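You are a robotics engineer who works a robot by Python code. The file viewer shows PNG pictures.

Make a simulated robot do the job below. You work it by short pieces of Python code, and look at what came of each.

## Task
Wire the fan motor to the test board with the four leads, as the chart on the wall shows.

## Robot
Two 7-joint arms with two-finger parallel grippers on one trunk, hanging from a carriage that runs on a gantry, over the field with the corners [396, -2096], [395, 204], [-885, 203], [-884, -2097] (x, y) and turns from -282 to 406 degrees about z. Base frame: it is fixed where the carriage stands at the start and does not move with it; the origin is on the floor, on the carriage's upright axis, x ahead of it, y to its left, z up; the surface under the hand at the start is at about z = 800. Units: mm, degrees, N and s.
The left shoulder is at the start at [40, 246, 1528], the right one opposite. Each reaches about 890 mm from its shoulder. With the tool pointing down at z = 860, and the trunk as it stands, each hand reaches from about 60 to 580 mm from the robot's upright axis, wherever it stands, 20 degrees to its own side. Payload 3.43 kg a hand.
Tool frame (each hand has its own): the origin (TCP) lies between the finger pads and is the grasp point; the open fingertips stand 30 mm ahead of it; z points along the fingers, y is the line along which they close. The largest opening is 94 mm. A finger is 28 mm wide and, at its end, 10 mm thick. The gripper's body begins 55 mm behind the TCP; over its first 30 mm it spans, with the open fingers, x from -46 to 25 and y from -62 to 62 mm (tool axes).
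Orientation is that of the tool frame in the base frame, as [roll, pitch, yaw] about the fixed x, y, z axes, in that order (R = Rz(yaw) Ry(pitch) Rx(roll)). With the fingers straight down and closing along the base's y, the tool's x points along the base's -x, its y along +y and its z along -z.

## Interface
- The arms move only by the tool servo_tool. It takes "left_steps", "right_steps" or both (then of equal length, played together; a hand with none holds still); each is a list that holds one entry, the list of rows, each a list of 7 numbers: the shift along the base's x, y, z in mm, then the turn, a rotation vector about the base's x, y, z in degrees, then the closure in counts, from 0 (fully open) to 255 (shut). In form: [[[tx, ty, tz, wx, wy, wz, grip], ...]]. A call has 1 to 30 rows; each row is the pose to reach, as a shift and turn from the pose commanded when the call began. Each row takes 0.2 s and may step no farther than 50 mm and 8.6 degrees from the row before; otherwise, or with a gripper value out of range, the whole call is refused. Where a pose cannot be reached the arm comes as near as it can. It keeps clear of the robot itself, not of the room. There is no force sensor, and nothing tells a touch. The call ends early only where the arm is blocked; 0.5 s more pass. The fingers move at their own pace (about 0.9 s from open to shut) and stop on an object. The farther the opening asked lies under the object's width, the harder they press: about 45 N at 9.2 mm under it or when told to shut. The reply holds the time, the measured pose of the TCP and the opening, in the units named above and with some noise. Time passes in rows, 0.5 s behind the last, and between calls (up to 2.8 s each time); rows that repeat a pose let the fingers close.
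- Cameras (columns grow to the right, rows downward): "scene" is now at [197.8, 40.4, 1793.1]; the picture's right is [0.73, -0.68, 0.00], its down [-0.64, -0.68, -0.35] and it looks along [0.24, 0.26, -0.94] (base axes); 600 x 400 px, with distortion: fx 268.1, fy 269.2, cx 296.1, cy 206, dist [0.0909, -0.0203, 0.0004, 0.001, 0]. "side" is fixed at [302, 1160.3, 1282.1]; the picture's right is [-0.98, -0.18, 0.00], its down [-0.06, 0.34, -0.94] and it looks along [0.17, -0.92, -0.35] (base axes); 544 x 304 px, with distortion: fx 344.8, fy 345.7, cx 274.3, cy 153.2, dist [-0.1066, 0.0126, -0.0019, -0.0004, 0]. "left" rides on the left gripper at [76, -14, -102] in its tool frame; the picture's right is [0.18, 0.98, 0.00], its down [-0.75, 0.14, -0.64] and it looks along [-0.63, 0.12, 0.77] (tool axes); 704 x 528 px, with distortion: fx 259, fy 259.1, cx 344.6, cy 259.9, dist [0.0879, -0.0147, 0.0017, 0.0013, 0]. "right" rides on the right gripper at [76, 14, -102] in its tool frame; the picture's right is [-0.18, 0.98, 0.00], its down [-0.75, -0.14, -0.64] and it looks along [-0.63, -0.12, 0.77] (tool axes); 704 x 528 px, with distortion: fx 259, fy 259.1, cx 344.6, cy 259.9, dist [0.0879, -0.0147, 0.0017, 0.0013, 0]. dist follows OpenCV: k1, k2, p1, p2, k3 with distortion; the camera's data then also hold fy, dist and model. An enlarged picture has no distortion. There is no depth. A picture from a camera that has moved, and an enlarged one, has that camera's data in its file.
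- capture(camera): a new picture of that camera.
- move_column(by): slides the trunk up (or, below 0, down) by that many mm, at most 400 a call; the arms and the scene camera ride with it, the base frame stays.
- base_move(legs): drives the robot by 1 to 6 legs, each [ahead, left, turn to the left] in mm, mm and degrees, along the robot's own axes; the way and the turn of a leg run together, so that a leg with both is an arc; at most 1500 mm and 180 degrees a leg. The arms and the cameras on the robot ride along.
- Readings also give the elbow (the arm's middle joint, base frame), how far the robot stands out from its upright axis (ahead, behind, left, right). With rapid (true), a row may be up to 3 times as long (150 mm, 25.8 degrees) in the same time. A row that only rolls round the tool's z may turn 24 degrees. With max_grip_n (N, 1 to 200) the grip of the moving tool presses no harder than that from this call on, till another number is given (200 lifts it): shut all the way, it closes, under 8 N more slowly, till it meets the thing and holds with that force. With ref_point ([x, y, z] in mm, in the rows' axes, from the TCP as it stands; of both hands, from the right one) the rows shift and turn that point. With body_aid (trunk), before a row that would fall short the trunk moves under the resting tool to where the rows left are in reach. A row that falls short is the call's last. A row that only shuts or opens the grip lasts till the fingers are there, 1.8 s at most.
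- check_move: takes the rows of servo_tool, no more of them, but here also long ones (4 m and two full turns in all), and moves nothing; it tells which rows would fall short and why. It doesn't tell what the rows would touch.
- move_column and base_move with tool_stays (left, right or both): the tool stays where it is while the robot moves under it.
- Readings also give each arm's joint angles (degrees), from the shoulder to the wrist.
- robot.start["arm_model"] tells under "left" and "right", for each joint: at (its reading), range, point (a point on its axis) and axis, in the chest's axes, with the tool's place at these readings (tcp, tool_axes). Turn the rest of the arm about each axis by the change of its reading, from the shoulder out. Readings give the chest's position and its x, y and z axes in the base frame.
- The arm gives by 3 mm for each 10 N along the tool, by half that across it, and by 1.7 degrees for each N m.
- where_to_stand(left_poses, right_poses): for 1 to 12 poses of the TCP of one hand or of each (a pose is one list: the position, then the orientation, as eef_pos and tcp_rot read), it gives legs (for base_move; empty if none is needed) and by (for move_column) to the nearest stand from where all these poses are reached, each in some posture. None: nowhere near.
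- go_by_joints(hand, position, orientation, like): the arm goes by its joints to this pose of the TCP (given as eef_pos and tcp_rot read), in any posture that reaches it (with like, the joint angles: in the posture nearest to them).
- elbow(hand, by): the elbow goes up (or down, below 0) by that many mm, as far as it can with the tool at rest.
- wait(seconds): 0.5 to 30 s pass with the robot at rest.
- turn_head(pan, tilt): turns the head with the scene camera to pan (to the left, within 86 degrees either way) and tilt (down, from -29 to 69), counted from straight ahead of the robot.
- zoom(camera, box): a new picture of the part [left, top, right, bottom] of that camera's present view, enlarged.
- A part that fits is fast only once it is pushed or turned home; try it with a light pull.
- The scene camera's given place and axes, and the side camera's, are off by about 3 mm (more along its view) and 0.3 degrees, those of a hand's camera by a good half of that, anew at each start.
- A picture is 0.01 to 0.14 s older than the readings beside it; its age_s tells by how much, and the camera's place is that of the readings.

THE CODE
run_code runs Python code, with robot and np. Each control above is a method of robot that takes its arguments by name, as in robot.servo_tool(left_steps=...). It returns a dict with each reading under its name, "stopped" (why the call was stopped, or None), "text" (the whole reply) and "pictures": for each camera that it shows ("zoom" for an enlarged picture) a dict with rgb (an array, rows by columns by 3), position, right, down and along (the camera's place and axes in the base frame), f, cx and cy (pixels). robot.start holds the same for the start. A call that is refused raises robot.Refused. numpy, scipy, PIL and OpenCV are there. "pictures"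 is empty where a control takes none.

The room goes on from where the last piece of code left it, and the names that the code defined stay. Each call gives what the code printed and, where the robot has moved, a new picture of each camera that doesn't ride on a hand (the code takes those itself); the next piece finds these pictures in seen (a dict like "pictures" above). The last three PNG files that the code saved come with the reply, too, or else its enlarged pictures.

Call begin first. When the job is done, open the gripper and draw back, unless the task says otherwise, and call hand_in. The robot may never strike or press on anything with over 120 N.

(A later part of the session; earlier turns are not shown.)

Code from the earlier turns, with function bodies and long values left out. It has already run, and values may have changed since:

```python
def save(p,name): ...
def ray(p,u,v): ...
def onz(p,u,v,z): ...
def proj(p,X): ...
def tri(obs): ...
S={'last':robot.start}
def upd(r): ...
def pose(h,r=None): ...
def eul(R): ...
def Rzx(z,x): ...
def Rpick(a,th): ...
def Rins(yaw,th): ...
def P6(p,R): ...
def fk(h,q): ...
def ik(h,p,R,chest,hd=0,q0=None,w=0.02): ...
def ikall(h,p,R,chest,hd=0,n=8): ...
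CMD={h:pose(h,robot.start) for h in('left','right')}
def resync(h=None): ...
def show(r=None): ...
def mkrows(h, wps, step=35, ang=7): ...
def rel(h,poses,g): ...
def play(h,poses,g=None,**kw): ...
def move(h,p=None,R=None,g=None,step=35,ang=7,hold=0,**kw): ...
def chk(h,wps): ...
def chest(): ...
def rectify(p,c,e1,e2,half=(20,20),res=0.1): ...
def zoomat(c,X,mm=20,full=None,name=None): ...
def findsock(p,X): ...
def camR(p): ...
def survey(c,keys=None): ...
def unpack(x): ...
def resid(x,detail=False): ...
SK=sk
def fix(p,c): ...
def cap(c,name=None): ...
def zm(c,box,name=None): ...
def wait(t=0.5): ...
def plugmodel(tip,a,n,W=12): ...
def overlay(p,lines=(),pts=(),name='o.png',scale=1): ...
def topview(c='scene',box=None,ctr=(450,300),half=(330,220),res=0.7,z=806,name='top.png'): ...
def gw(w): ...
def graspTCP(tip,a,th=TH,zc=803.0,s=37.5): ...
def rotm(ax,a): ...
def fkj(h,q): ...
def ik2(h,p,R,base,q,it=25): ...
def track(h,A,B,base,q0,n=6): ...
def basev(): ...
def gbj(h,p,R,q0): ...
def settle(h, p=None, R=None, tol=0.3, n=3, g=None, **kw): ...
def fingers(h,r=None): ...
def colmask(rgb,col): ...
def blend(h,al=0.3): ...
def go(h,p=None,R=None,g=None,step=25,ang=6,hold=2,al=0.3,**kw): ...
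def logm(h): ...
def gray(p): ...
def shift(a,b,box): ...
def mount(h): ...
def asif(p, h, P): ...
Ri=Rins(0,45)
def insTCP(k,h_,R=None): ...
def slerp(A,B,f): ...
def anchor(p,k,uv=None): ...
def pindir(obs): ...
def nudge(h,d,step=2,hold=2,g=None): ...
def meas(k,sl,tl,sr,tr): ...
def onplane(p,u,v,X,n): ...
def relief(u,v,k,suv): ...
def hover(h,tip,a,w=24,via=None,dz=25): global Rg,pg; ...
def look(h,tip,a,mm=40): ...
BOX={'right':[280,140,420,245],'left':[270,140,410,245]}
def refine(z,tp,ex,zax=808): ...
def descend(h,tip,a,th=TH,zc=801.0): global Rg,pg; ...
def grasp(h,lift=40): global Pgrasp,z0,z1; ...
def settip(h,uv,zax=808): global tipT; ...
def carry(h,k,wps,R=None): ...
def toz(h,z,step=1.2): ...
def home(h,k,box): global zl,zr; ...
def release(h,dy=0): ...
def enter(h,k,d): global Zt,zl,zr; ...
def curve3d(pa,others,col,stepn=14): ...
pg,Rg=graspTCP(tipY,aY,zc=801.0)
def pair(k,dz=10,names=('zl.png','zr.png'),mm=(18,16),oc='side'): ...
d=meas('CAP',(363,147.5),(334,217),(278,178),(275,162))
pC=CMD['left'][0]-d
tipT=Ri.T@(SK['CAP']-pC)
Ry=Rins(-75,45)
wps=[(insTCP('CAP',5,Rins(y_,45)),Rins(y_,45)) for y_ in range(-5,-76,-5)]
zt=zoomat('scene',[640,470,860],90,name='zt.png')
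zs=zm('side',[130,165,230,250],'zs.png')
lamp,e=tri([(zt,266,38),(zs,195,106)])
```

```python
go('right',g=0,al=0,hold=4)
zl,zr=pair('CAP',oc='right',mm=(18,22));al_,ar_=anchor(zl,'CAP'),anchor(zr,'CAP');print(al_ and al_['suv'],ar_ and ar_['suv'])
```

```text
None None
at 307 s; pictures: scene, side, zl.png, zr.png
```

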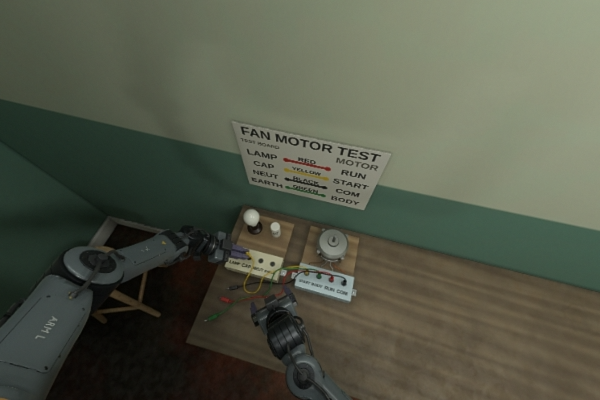

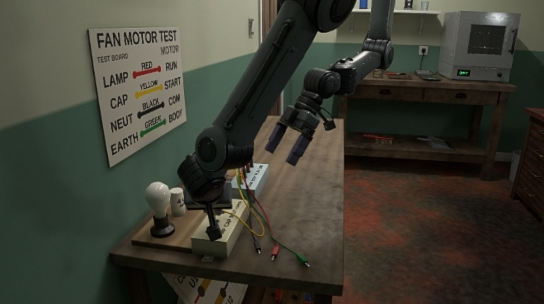

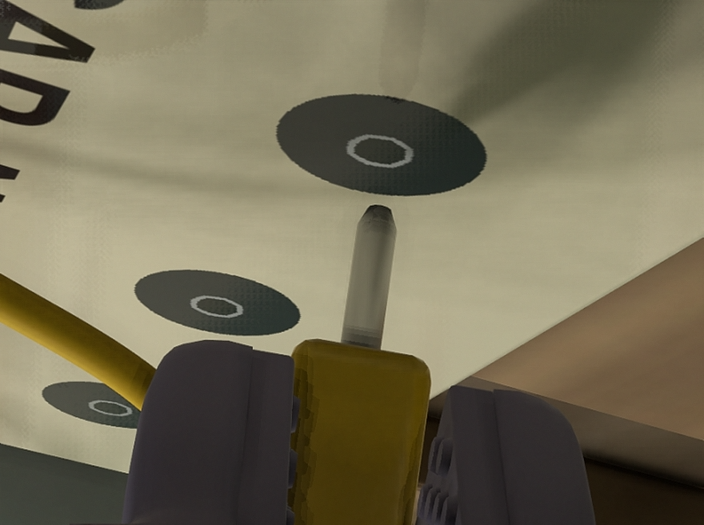

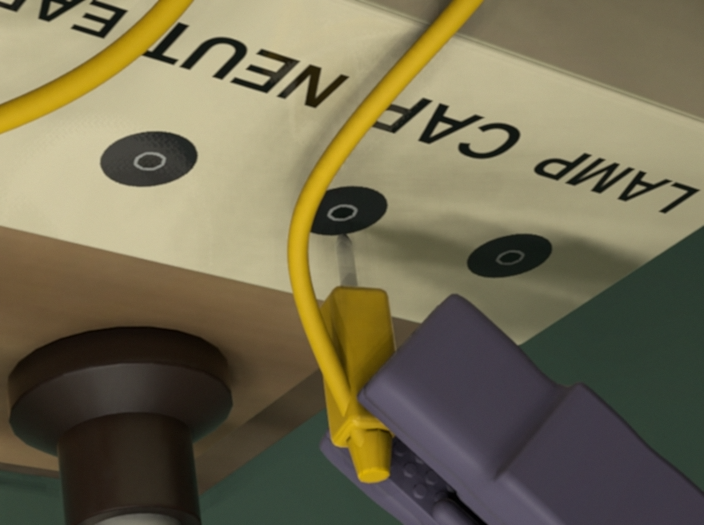

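```python
d=meas('CAP',(380.7,147.5),(377,207),(342.5,210.5),(343,234))
a_,b_=anchor(zl,'CAP',(380.7,147.5)),anchor(zr,'CAP',(342.5,210.5))
print('dir',np.degrees(pindir([(a_,(377,207),(362,345)),(b_,(343,234),(374.5,474))])[:2]))
nudge('left',[-d[0],-d[1],-(d[2]-2)]);zl,zr=pair('CAP',oc='right',mm=(18,22))
```

```text
tip-sock [ 0.51 -0.33  5.09] [0.0, 0.0]
dir [-1.48 -0.37]
at 307 s; pictures: scene, side, zl.png, zr.png
```

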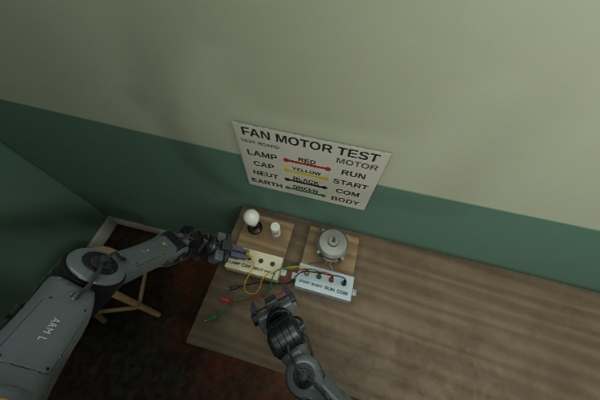

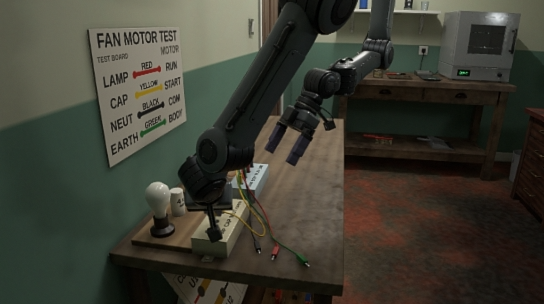

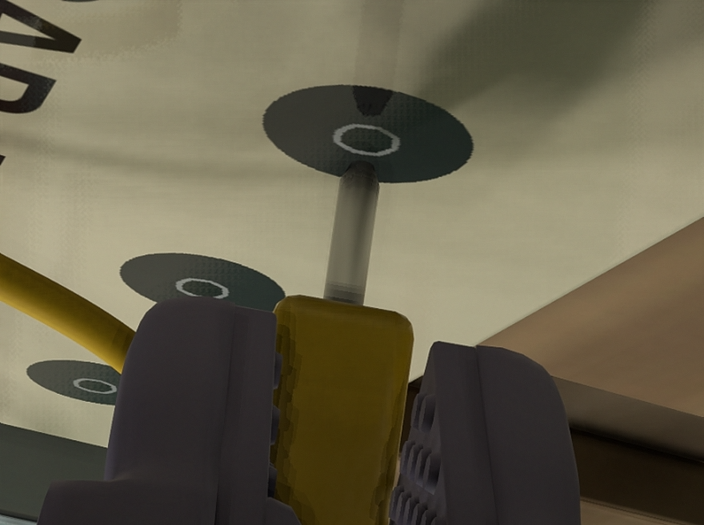

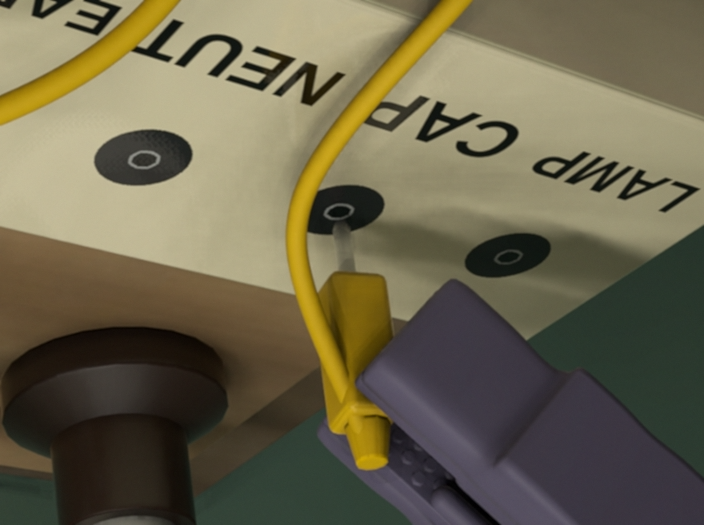

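```python
def pair(k,dz=10,names=('zl.png','zr.png'),mm=(18,22),oc='right'):
    a=zoomat('left',SK[k]+[0,0,dz],mm[0],None,names[0]);b=zoomat(oc,SK[k]+[0,0,dz],mm[1],None,names[1]);return a,b
d=meas('CAP',(367.7,136.5),(361.5,164),(339,209.5),(340,220))
enter('left','CAP',d)
```

```text
tip-sock [-0.13 -0.24  2.46] [0.0, 0.0]
[566.9, 500.3, 890.0] [568.57 500.56 889.61] 894.613599358563
at 310 s; pictures: scene, side, zl.png, zr.png
```

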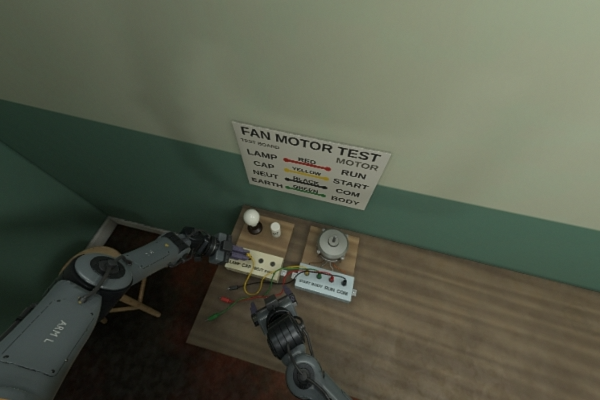

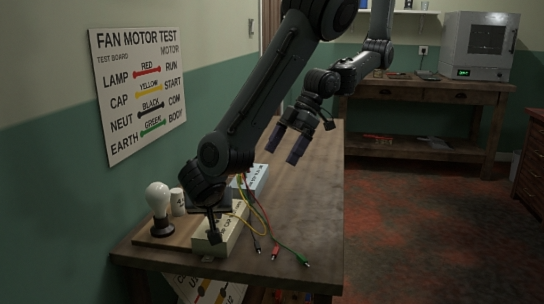

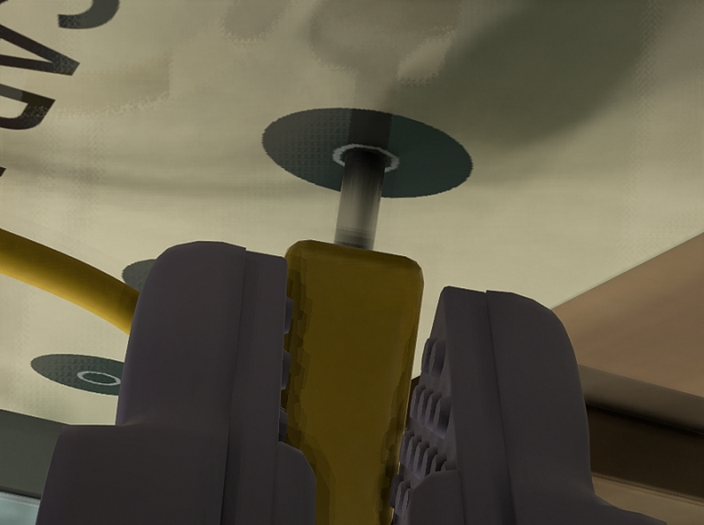

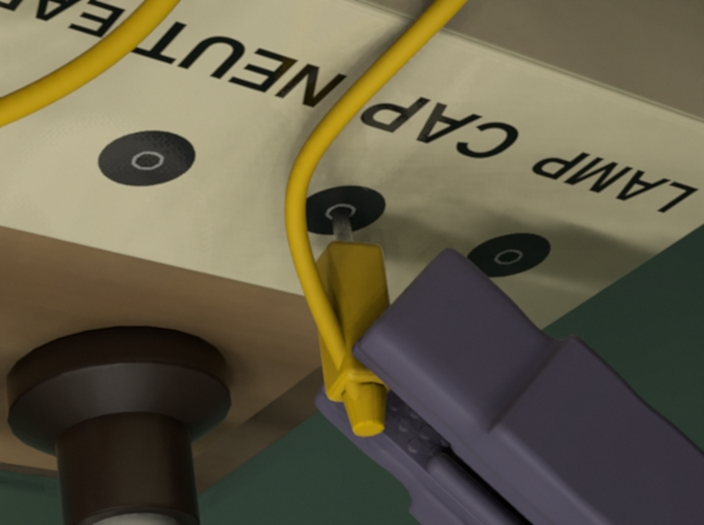

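```python
home('left','CAP',(335,345,395,405))
```

```text
seat [569.5, 501.1, 880.2] [568.57 500.56 876.61]
press [3.24 0.3 ] 1.0 [569.5, 501.4, 880.1]
pull [ 0.89 -1.26] 0.99 [567.7, 500.8, 879.8]
again [ 1.75 -1.09] 1.0 [568.1, 501.9, 880.3]
rest [ 1.13 -1.42] 1.0 [568.0, 501.6, 880.5]
at 318 s; pictures: scene, side, zl.png, zr.png
```

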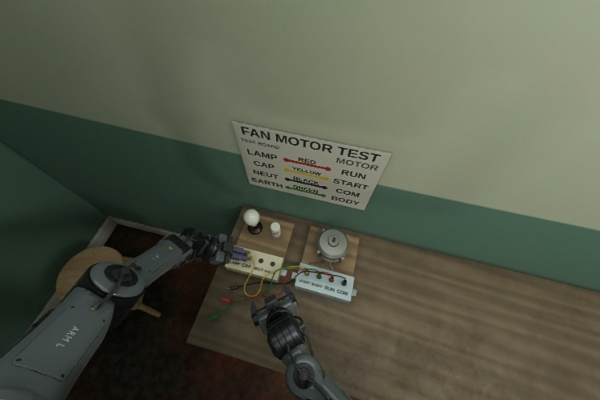

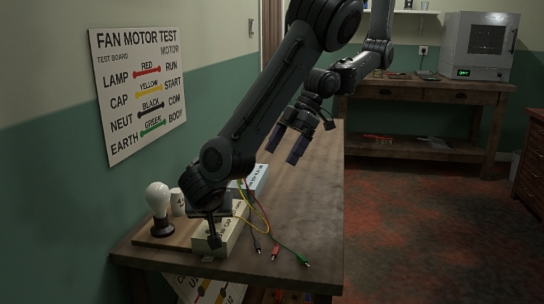

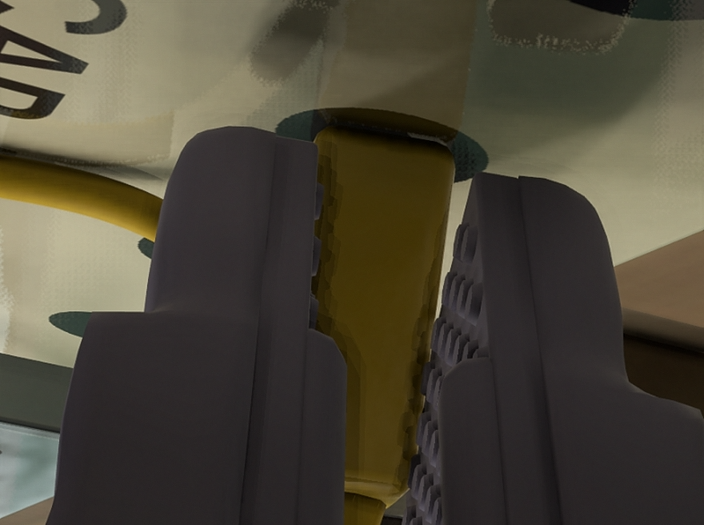

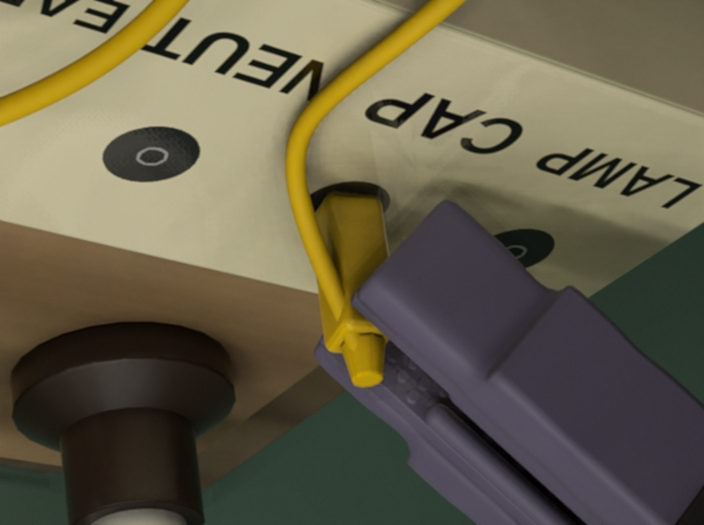

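```python
def release(h,side=0):
    R=CMD[h][1];b=-np.array([R[0,2],R[1,2],0]);b/=np.linalg.norm(b)
    go(h,g=gw(24),al=0,hold=4);nudge(h,b*22+[0,0,12],step=6);go(h,CMD[h][0]+b*40+[0,0,55],step=15);logm(h)
release('left')
zr=zoomat('right',SK['NEUT']+[0,0,10],60,None,'zr.png')
go('right',[420,150,1020],Rins(35,35));logm('right');show()
pt=topview(ctr=(480,380),half=(230,190),res=0.5,name='top.png');fl=cap('left','l.png')
```

```text
t 325.0 stopped None base [112.9, 195.9, 5.3] chest [111.7, 195.8, 1546.6]
  left [552.0, 560.8, 945.9] [-179.8, 44.9, 105.1] w 23.8 q [57.6, 42.4, -126.4, 53.1, 5.1, 43.4, 50.2]
  right [420.3, 150.6, 1020.9] [179.7, 35.1, -144.8] w 93.9 q [-15.8, 30.6, -46.5, 116.2, 9.6, -50.5, 16.3]
at 325 s; pictures: scene, side, zr.png, top.png, l.png
```

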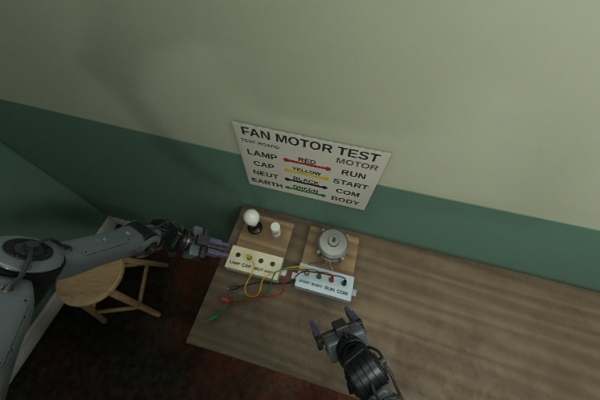

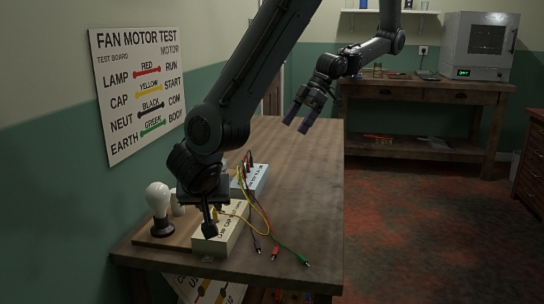

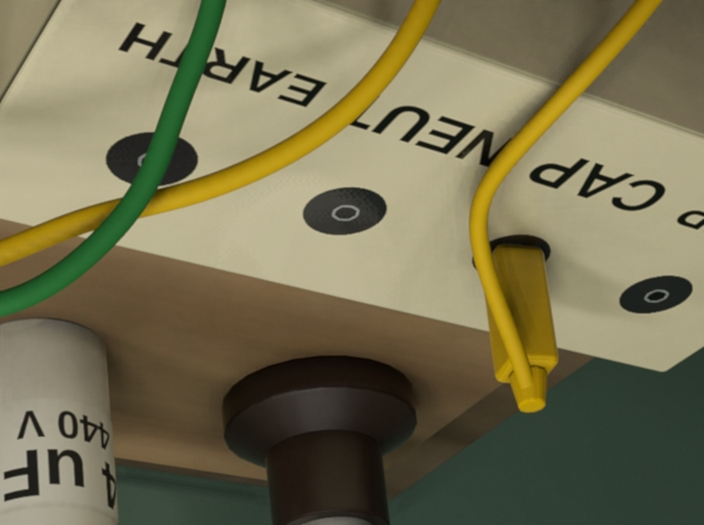

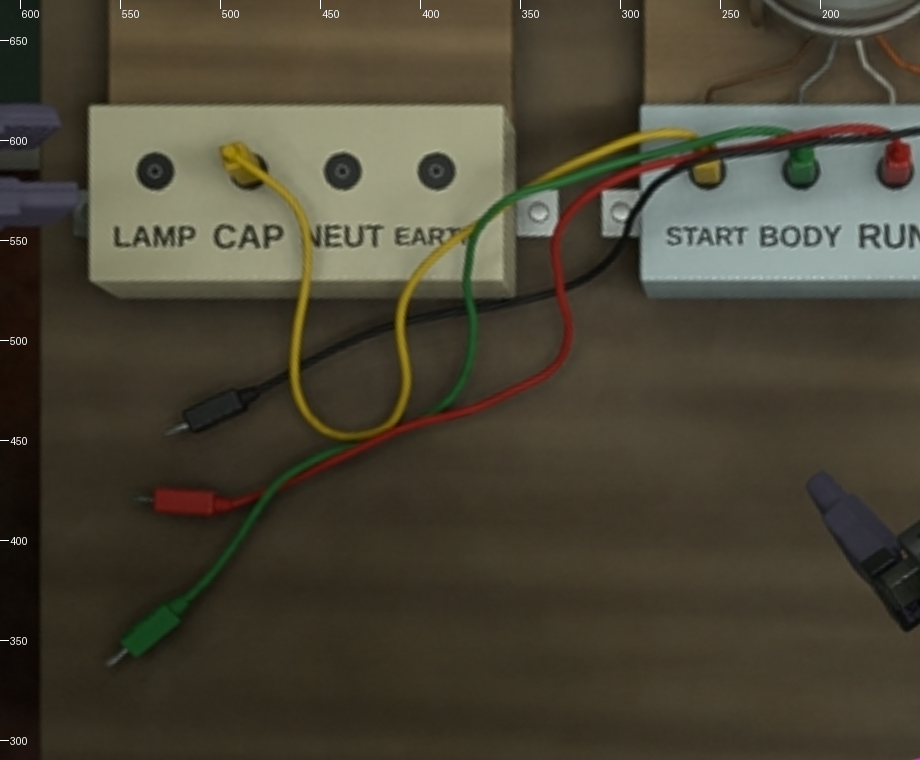

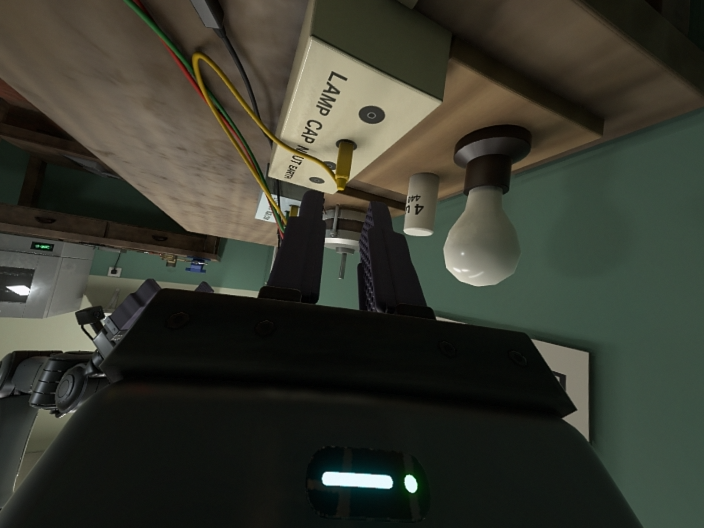

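```python
def tv(u,v,ctr=(480,380),half=(230,190),res=0.5): return np.array([ctr[0]+half[1]-v*res,ctr[1]+half[0]-u*res,808.])
t,e=tv(109,664),tv(186,600);tipG,aG=t,(t-e)/np.linalg.norm(t-e);print(tipG,aG,np.linalg.norm(t-e))
go('left',[500,570,1000],Rins(-40,45));go('left',[450,550,1000],Ri);logm('left');show()
Rg=Rpick(aG,45)
z=hover('left',tipG,aG,w=24,via=[([400,520,975],slerp(Rg,Ri,.55))]);show()
```

```text
[338.  555.5 808. ] [-0.64  0.77  0.  ] 50.06246098625196
t 328.7 stopped None base [112.9, 195.9, 5.3] chest [111.1, 196.5, 1545.0]
  left [450.0, 548.7, 1000.7] [-180.0, 45.1, 179.9] w 23.8 q [42.0, 64.0, -116.9, 106.3, 34.9, -36.0, 74.9]
  right [420.4, 150.8, 1020.8] [179.7, 35.1, -144.8] w 93.9 q [-15.8, 30.6, -46.5, 116.4, 9.7, -50.7, 16.2]
every row is in reach
t 335.0 stopped None base [112.9, 195.9, 5.3] chest [111.7, 196.2, 1547.0]
  left [369.6, 517.9, 858.0] [-179.8, -44.9, 129.6] w 23.8 q [40.9, -0.3, -119.6, 20.6, -77.7, -12.4, 74.3]
  right [420.2, 150.3, 1020.7] [179.7, 35.1, -144.7] w 93.9 q [-15.8, 30.5, -46.6, 116.1, 9.7, -50.5, 16.2]
at 335 s; pictures: scene, side, f.png, z.png
```

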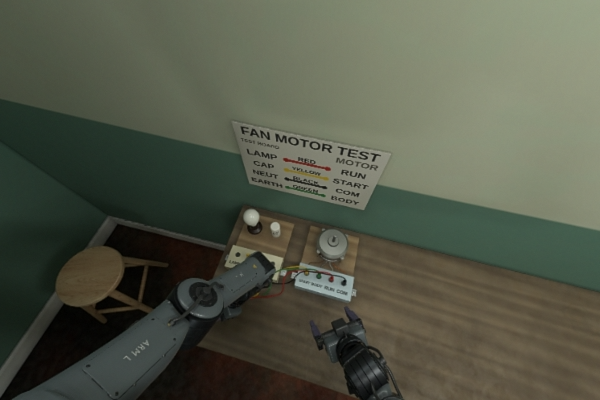

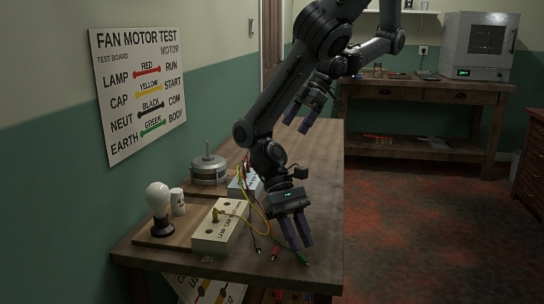

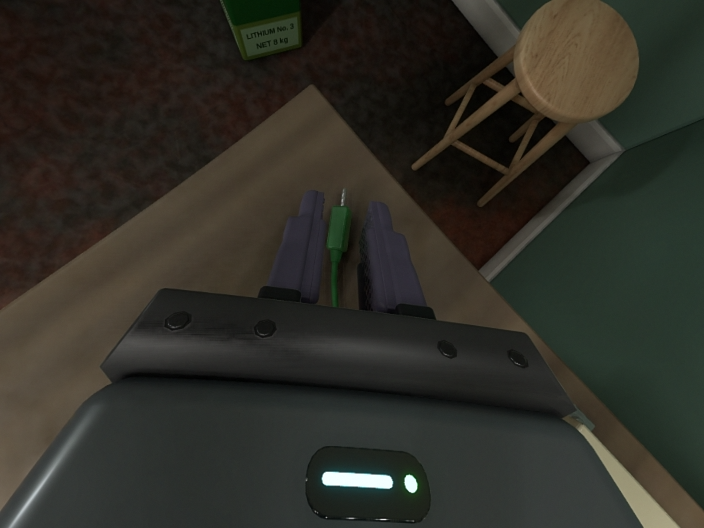

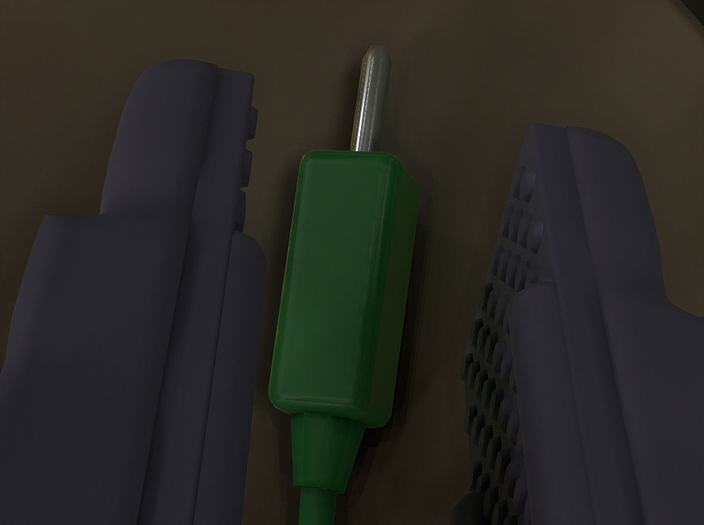

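```python
tipG,aG=refine(z,(378,45),(318,490),809.5);print(aG);tipG=tipG+aG*1.0
if descend('left',tipG,aG): grasp('left',30)
show()
```

```text
tip [338.93 554.37 809.5 ] exit [372.16 514.59 809.5 ] len 51.824905415647784
[-0.64  0.77  0.  ]
!! None 8.1 0.2
clock: 336.6
left_eef_pos: [369.6, 517.7, 847.2]
left_tcp_rot: [179.9, -45.1, 130.1]
left_grip_width: 23.8
left_joint angles: [39.7, -7.0, -147.8, 15.7, -72.5, 14.6, 82.7]
left_elbow: [328.3, 406.8, 1271.2]
left hand out of reach, approached as far as the arm can: row 1 (row 1: joint 3 at its end (1 is at the shoulder); short by 4.0 mm and 0.0 degrees)
right_eef_pos: [420.3, 150.6, 1020.8]
right_tcp_rot: [179.7, 35.1, -144.8]
right_grip_width: 93.9
right_joint angles: [-15.3, 30.9, -47.1, 116.3, 9.8, -50.6, 16.7]
right_elbow: [126.3, -206.3, 1249.0]
left joints allow a turn about the tool's z of: [250.0, -90.0]
trunk travel left (down, up): [-699.0, 82.0]
robot x, y, heading: [112.9, 195.9, 5.3]
stands out: [440.0, 94.0, 334.0, 480.0]
chest position: [111.7, 196.8, 1545.6]
chest axes: [[0.9959, 0.0908, 0.0], [-0.0908, 0.9959, 0.0], [0.0, 0.0, 1.0]]
head pan, tilt: [10.0, 62.0]
t 336.6 stopped None base [112.9, 195.9, 5.3] chest [111.7, 196.8, 1545.6]
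  left [369.6, 517.7, 847.2] [179.9, -45.1, 130.1] w 23.8 q [39.7, -7.0, -147.8, 15.7, -72.5, 14.6, 82.7]
  right [420.3, 150.6, 1020.8] [179.7, 35.1, -144.8] w 93.9 q [-15.3, 30.9, -47.1, 116.3, 9.8, -50.6, 16.7]
at 337 s; pictures: scene, side
```

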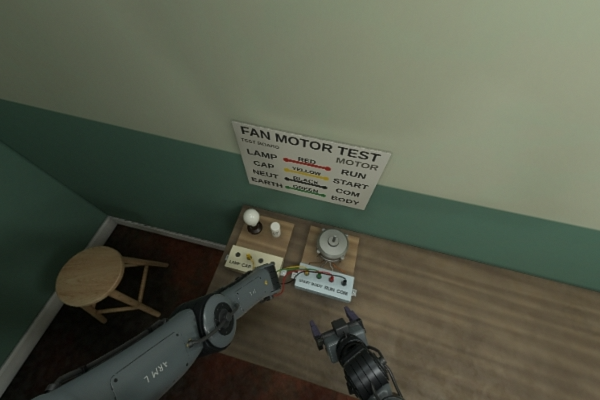

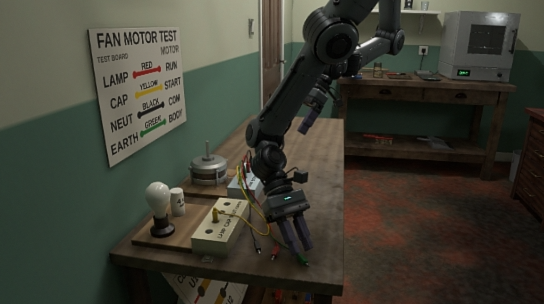

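```python
for dz in(0,25,45):
    q,e,m,P=ik2('left',pg+[0,0,dz],Rg,basev(),[20,10,-35,40,-44,-89,15]);print(dz,q.round(0),round(m),P[3].round(0))
go('left',pg+[0,0,45],Rg,step=10)
Rm_=slerp(Rg,Ri,.3)
go('left',pg+[10,0,110],Rm_,step=15);show()
q,e,m,P=ik2('left',pg+[10,0,110],Rm_,basev(),[5,20,-30,70,-40,-80,15]);print(q.round(0),round(m),P[3].round(0))
print(S['last']['left_elbow'])
```

```text
0 [ 16.  11. -40.  41. -35. -88.  10.] 27 [ 239.  502. 1229.]
25 [ 12.  13. -33.  50. -43. -95.  14.] 20 [ 219.  512. 1224.]
45 [   9.   13.  -28.   57.  -45. -101.   13.] 14 [ 201.  515. 1220.]
t 339.6 stopped None base [112.9, 195.9, 5.3] chest [111.7, 196.8, 1545.5]
  left [378.9, 519.9, 943.9] [171.1, -18.3, 146.8] w 23.8 q [58.6, 36.2, -115.4, 90.0, -67.2, -28.7, 109.9]
  right [420.3, 150.6, 1020.7] [179.7, 35.1, -144.7] w 93.9 q [-15.4, 30.9, -47.1, 116.3, 9.8, -50.6, 16.7]
[-12.  17. -11.  95. -36. -93.   9.] 22 [  85.  537. 1221.]
[350.9, 641.1, 1382.0]
at 340 s; pictures: scene, side
```

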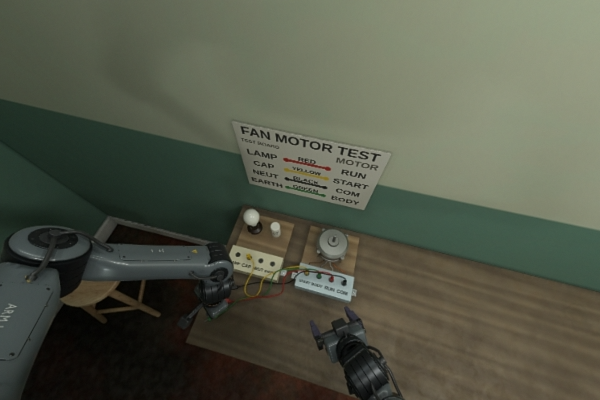

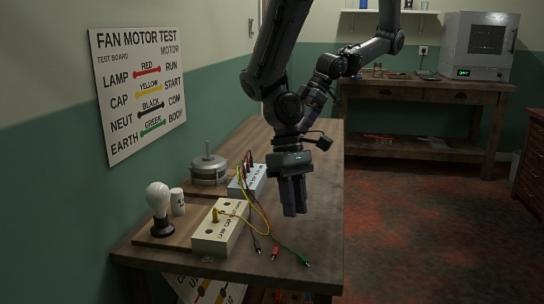

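```python
r=upd(robot.elbow(hand='left',by=-155));print(r['text'])
```

```text
clock: 341.2
left_eef_pos: [379.0, 519.7, 943.7]
left_tcp_rot: [171.2, -18.4, 146.8]
left_grip_width: 23.8
left_joint angles: [31.5, 39.0, -72.8, 85.7, -83.5, -49.1, 95.9]
left_elbow: [267.5, 648.4, 1311.1]
left hand out of reach, approached as far as the arm can: row 1
right_eef_pos: [420.4, 150.6, 1020.6]
right_tcp_rot: [179.7, 35.1, -144.7]
right_grip_width: 93.9
right_joint angles: [-15.3, 30.9, -47.1, 116.1, 9.8, -50.5, 16.7]
right_elbow: [127.2, -204.4, 1250.6]
trunk travel left (down, up): [-699.0, 82.0]
robot x, y, heading: [112.9, 195.9, 5.3]
stands out: [440.0, 94.0, 516.0, 480.0]
chest position: [111.1, 196.6, 1546.4]
chest axes: [[0.9959, 0.0908, 0.0001], [-0.0908, 0.9959, 0.0], [-0.0001, -0.0001, 1.0]]
head pan, tilt: [10.0, 62.0]
at 341 s; pictures: scene, side
```

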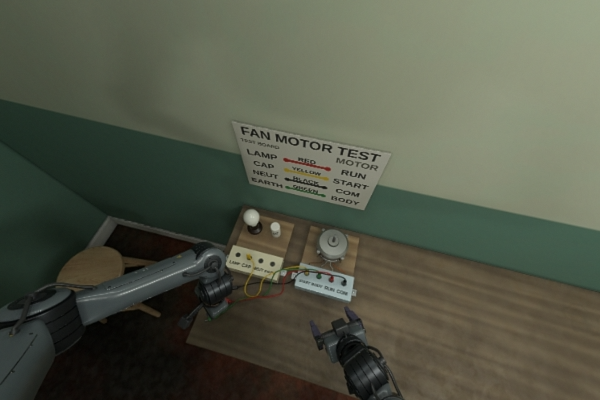

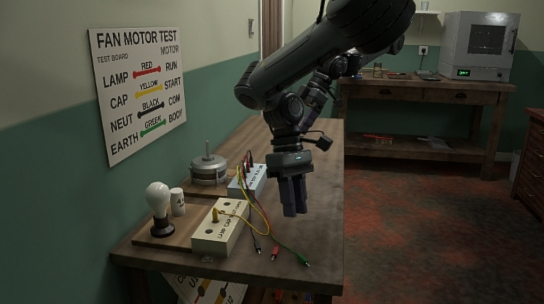

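```python
Rm_=slerp(Rg,Ri,.55)
print(chk('left',mkrows('left',[([380,540,1010],Rm_)],40,12)))
if go('left',[380,540,1010],Rm_,step=20):
    show()
    gbj('left',[380,540,1000],Rm_,[-15,25,-10,105,-25,-85,10]);show()
    print(chk('left',mkrows('left',[(pg+[10,0,75],slerp(Rg,Ri,.18)),(pg+[0,0,38],Rg),(pg,Rg)],30,10)))
```

```text
every row is in reach
t 342.8 stopped None base [112.9, 195.9, 5.3] chest [111.0, 196.6, 1546.6]
  left [378.3, 540.7, 1010.2] [169.3, 4.7, 157.1] w 23.8 q [25.7, 62.6, -70.7, 114.1, -54.9, -50.0, 94.3]
  right [420.2, 150.6, 1020.7] [179.7, 35.1, -144.8] w 93.9 q [-15.3, 30.9, -47.1, 116.1, 9.8, -50.5, 16.7]
ik [-26.  13.   7. 114. -36. -77.   9.] 0.0 30 elbow [   6.  516. 1237.]
t 345.6 stopped None base [112.9, 195.9, 5.3] chest [111.5, 196.4, 1546.5]
  left [379.2, 541.1, 999.3] [169.8, 4.6, 156.8] w 23.8 q [-25.7, 13.2, 7.2, 113.4, -38.3, -76.8, 10.5]
  right [420.2, 150.6, 1020.4] [179.7, 35.1, -144.8] w 93.9 q [-15.3, 30.9, -47.1, 116.2, 9.8, -50.6, 16.7]
every row is in reach
at 346 s; pictures: scene, side
```

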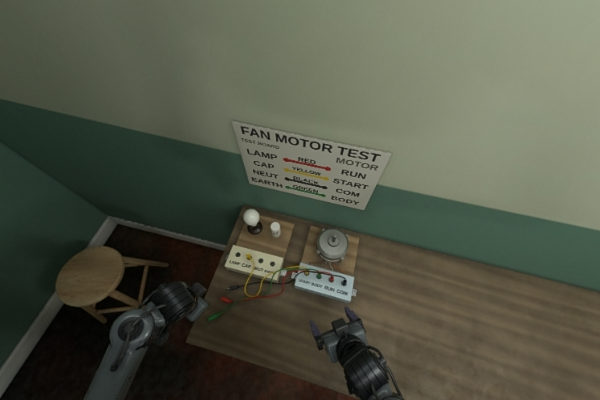

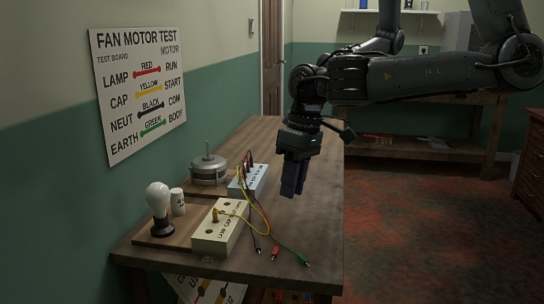

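```python
z=hover('left',tipG,aG,w=24);show()
```

```text
every row is in reach
t 349.6 stopped None base [112.9, 195.9, 5.3] chest [111.5, 196.4, 1546.5]
  left [369.6, 517.0, 857.1] [179.7, -45.0, 130.0] w 23.8 q [10.3, 13.4, -34.1, 53.3, -33.0, -96.1, 5.1]
  right [420.3, 150.6, 1020.4] [179.7, 35.1, -144.7] w 93.9 q [-15.3, 30.9, -47.1, 116.2, 9.8, -50.6, 16.7]
at 350 s; pictures: scene, side, f.png, z.png
```

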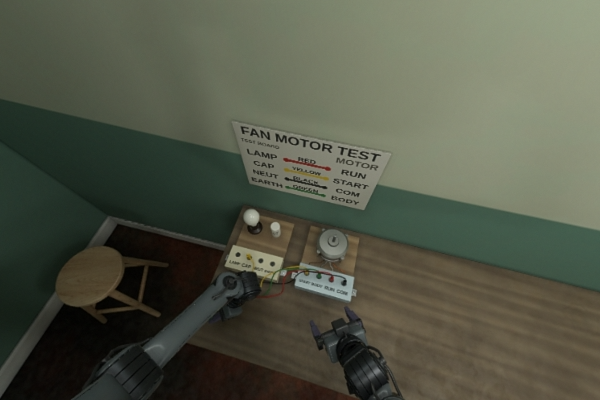

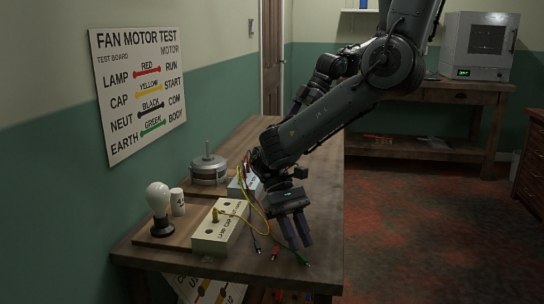

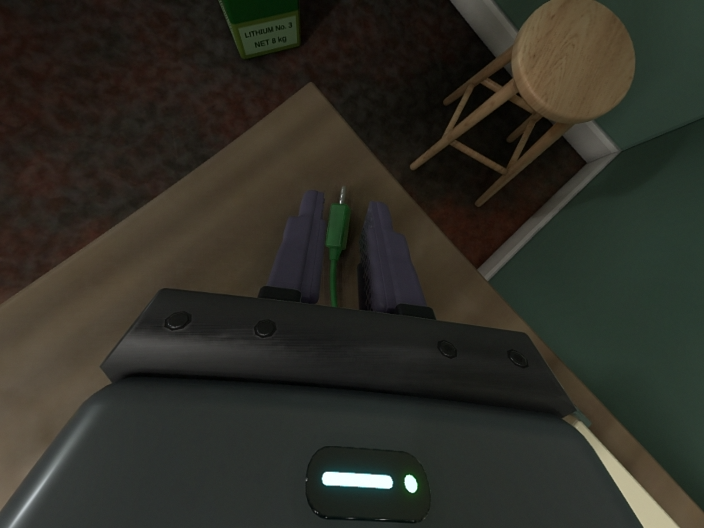

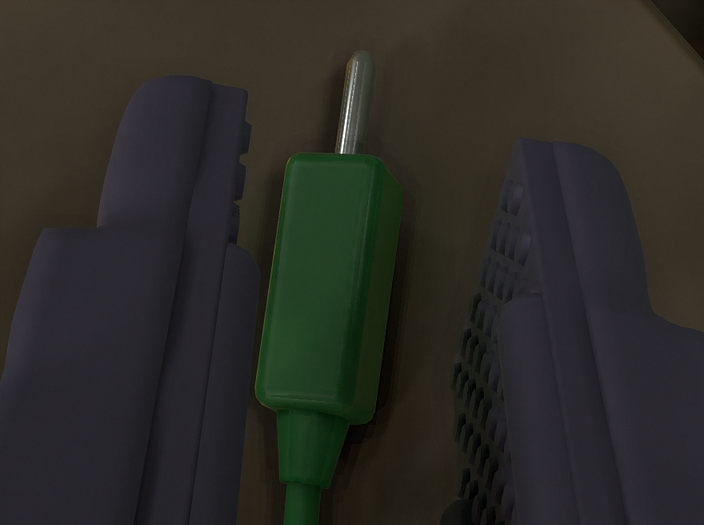

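```python
tipG,aG=refine(z,(362,51),(303,485),809.5);print(aG);tipG=tipG+aG*1.0
if descend('left',tipG,aG): grasp('left',30)
show()
```

```text
tip [337.8  553.97 809.5 ] exit [370.99 514.36 809.5 ] len 51.680761594743295
[-0.64  0.77  0.  ]
at [368.4, 517.8, 832.5] [368.51 517.32 832.11]
width 14.5
t 357.4 stopped None base [112.9, 195.9, 5.3] chest [111.5, 196.4, 1546.5]
  left [367.3, 516.4, 861.9] [-179.7, -45.1, 129.6] w 14.5 q [9.4, 13.5, -32.9, 54.9, -33.6, -97.5, 5.0]
  right [420.3, 150.5, 1020.4] [179.7, 35.1, -144.7] w 93.9 q [-15.3, 30.9, -47.1, 116.2, 9.8, -50.6, 16.7]
at 357 s; pictures: scene, side, zpre.png, z0.png, z1.png
```

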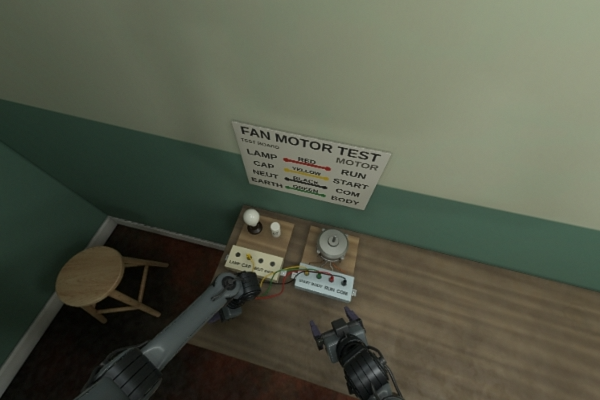

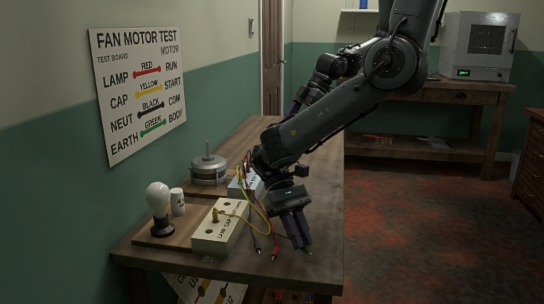

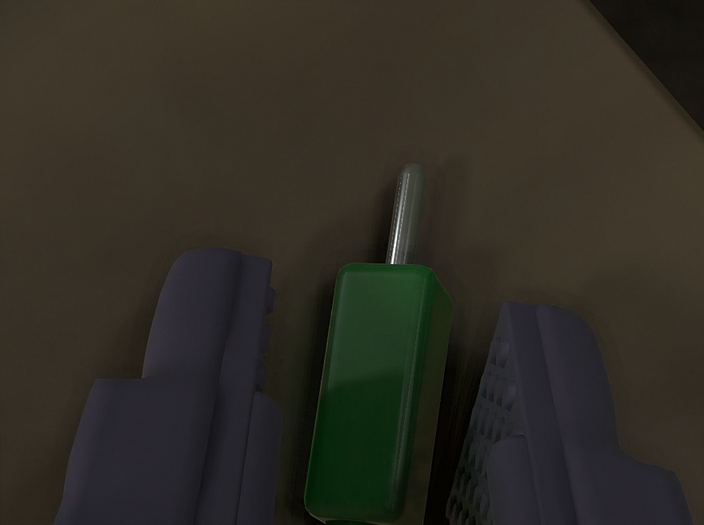

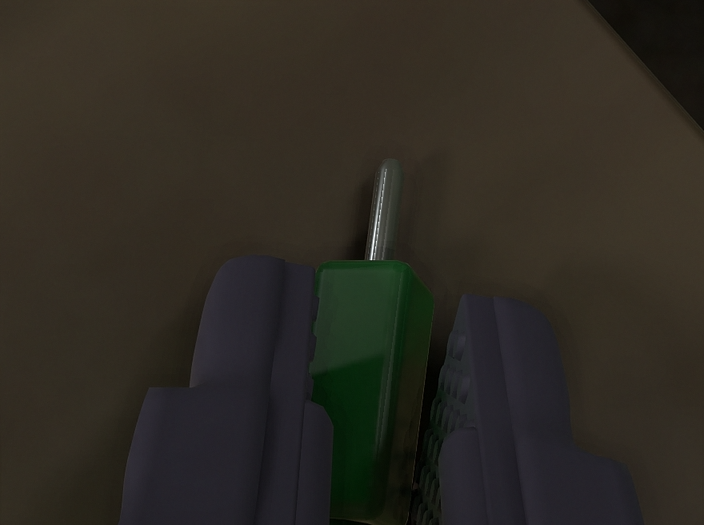

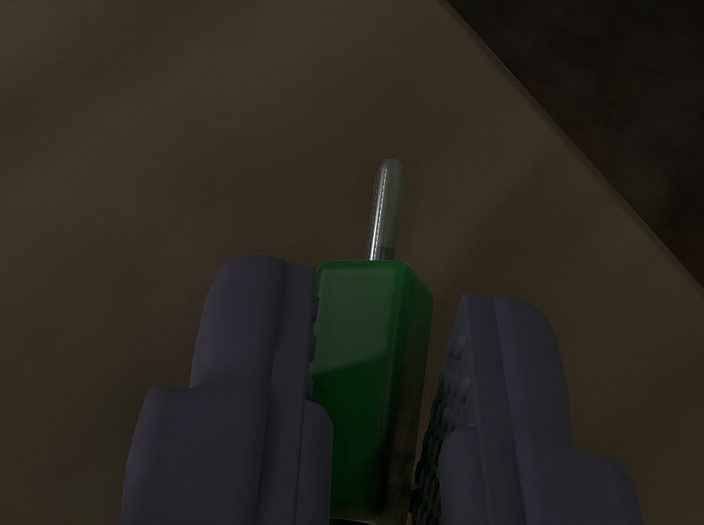

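```python
settip('left',(392,159),809.7);tipT[1]=-1;R0=CMD['left'][1];Ry=Rins(-60,45)
wps=[([378,510,893],slerp(R0,Ry,.2)),([420,495,935],slerp(R0,Ry,.6)),([470,470,960],Ry)]
t=chk('left',mkrows('left',wps+[([530,425,950],Ry),(insTCP('EARTH',35,Ry),Ry),(insTCP('EARTH',-20,Ry),Ry)],45,12));print(t)
if 'every row' in t: play('left',mkrows('left',wps,15,5));blend('left',.5);logm('left')
show();topview(ctr=(480,380),half=(230,190),res=0.5,name='top.png');cap('right','r.png');zm('left',BOX['left'],'z1.png')
None
```

```text
tip in tool [17.22 -1.69 48.91]
every row is in reach
t 361.9 stopped None base [112.9, 195.9, 5.3] chest [111.4, 196.3, 1546.8]
  left [470.7, 470.1, 958.5] [-179.6, 45.3, 120.4] w 14.4 q [-5.8, 13.9, 15.2, 77.2, -73.5, -26.8, -13.1]
  right [420.2, 150.4, 1020.4] [179.7, 35.1, -144.7] w 93.9 q [-15.3, 30.9, -47.1, 116.1, 9.8, -50.5, 16.7]
at 364 s; pictures: scene, side, top.png, r.png, z1.png
```

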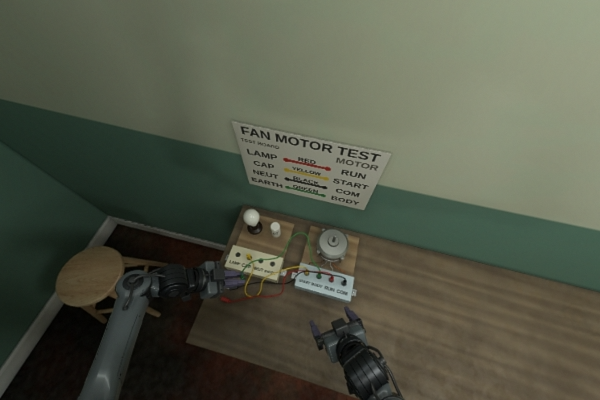

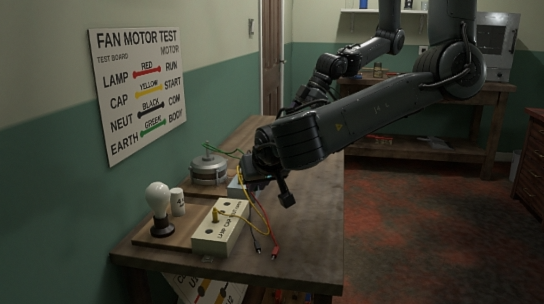

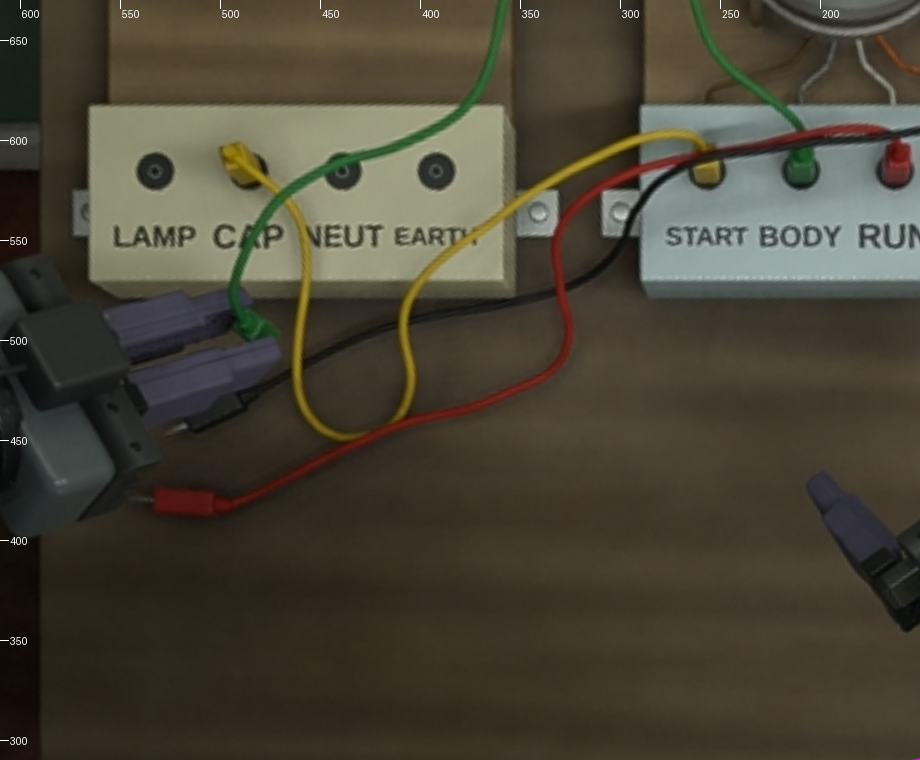

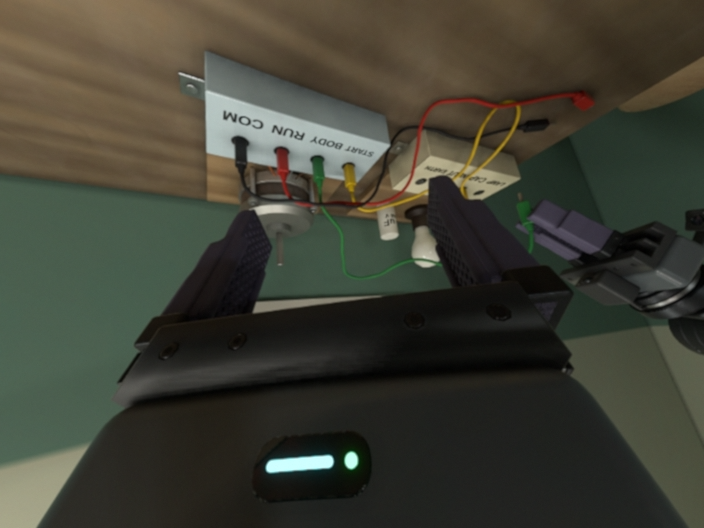

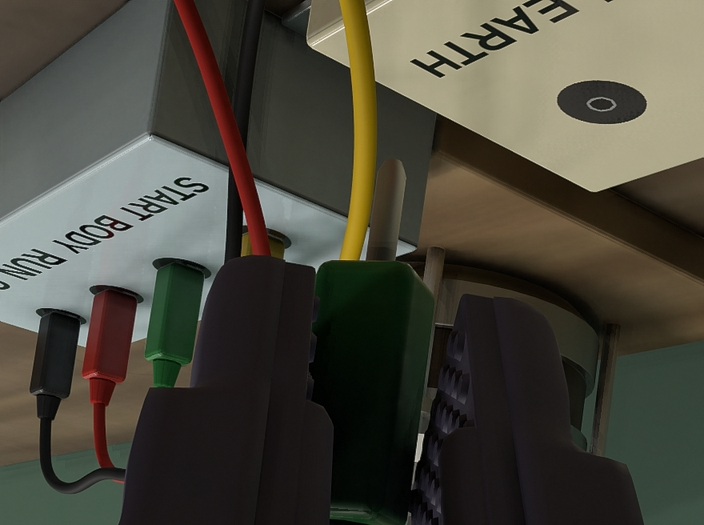

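```python
ok=carry('left','EARTH',[([530,425,950],Ry)],Ry);show()
print(chk('right',mkrows('right',[([430,260,1000],Rins(38,35))],45,12)))
go('right',[425,250,1000],Rins(38,35));logm('right')
zl,zr=pair('EARTH');cap('right','r.png');None
```

```text
every row is in reach
t 367.7 stopped None base [112.9, 195.9, 5.3] chest [111.5, 196.4, 1546.8]
  left [564.1, 404.7, 901.1] [180.0, 44.8, 120.0] w 14.4 q [11.8, 9.2, 3.2, 49.3, -56.8, -24.8, -26.4]
  right [420.2, 150.7, 1020.4] [179.7, 35.1, -144.7] w 93.9 q [-15.3, 30.9, -47.1, 116.1, 9.8, -50.5, 16.7]
every row is in reach
at 369 s; pictures: scene, side, zl.png, zr.png, r.png
```

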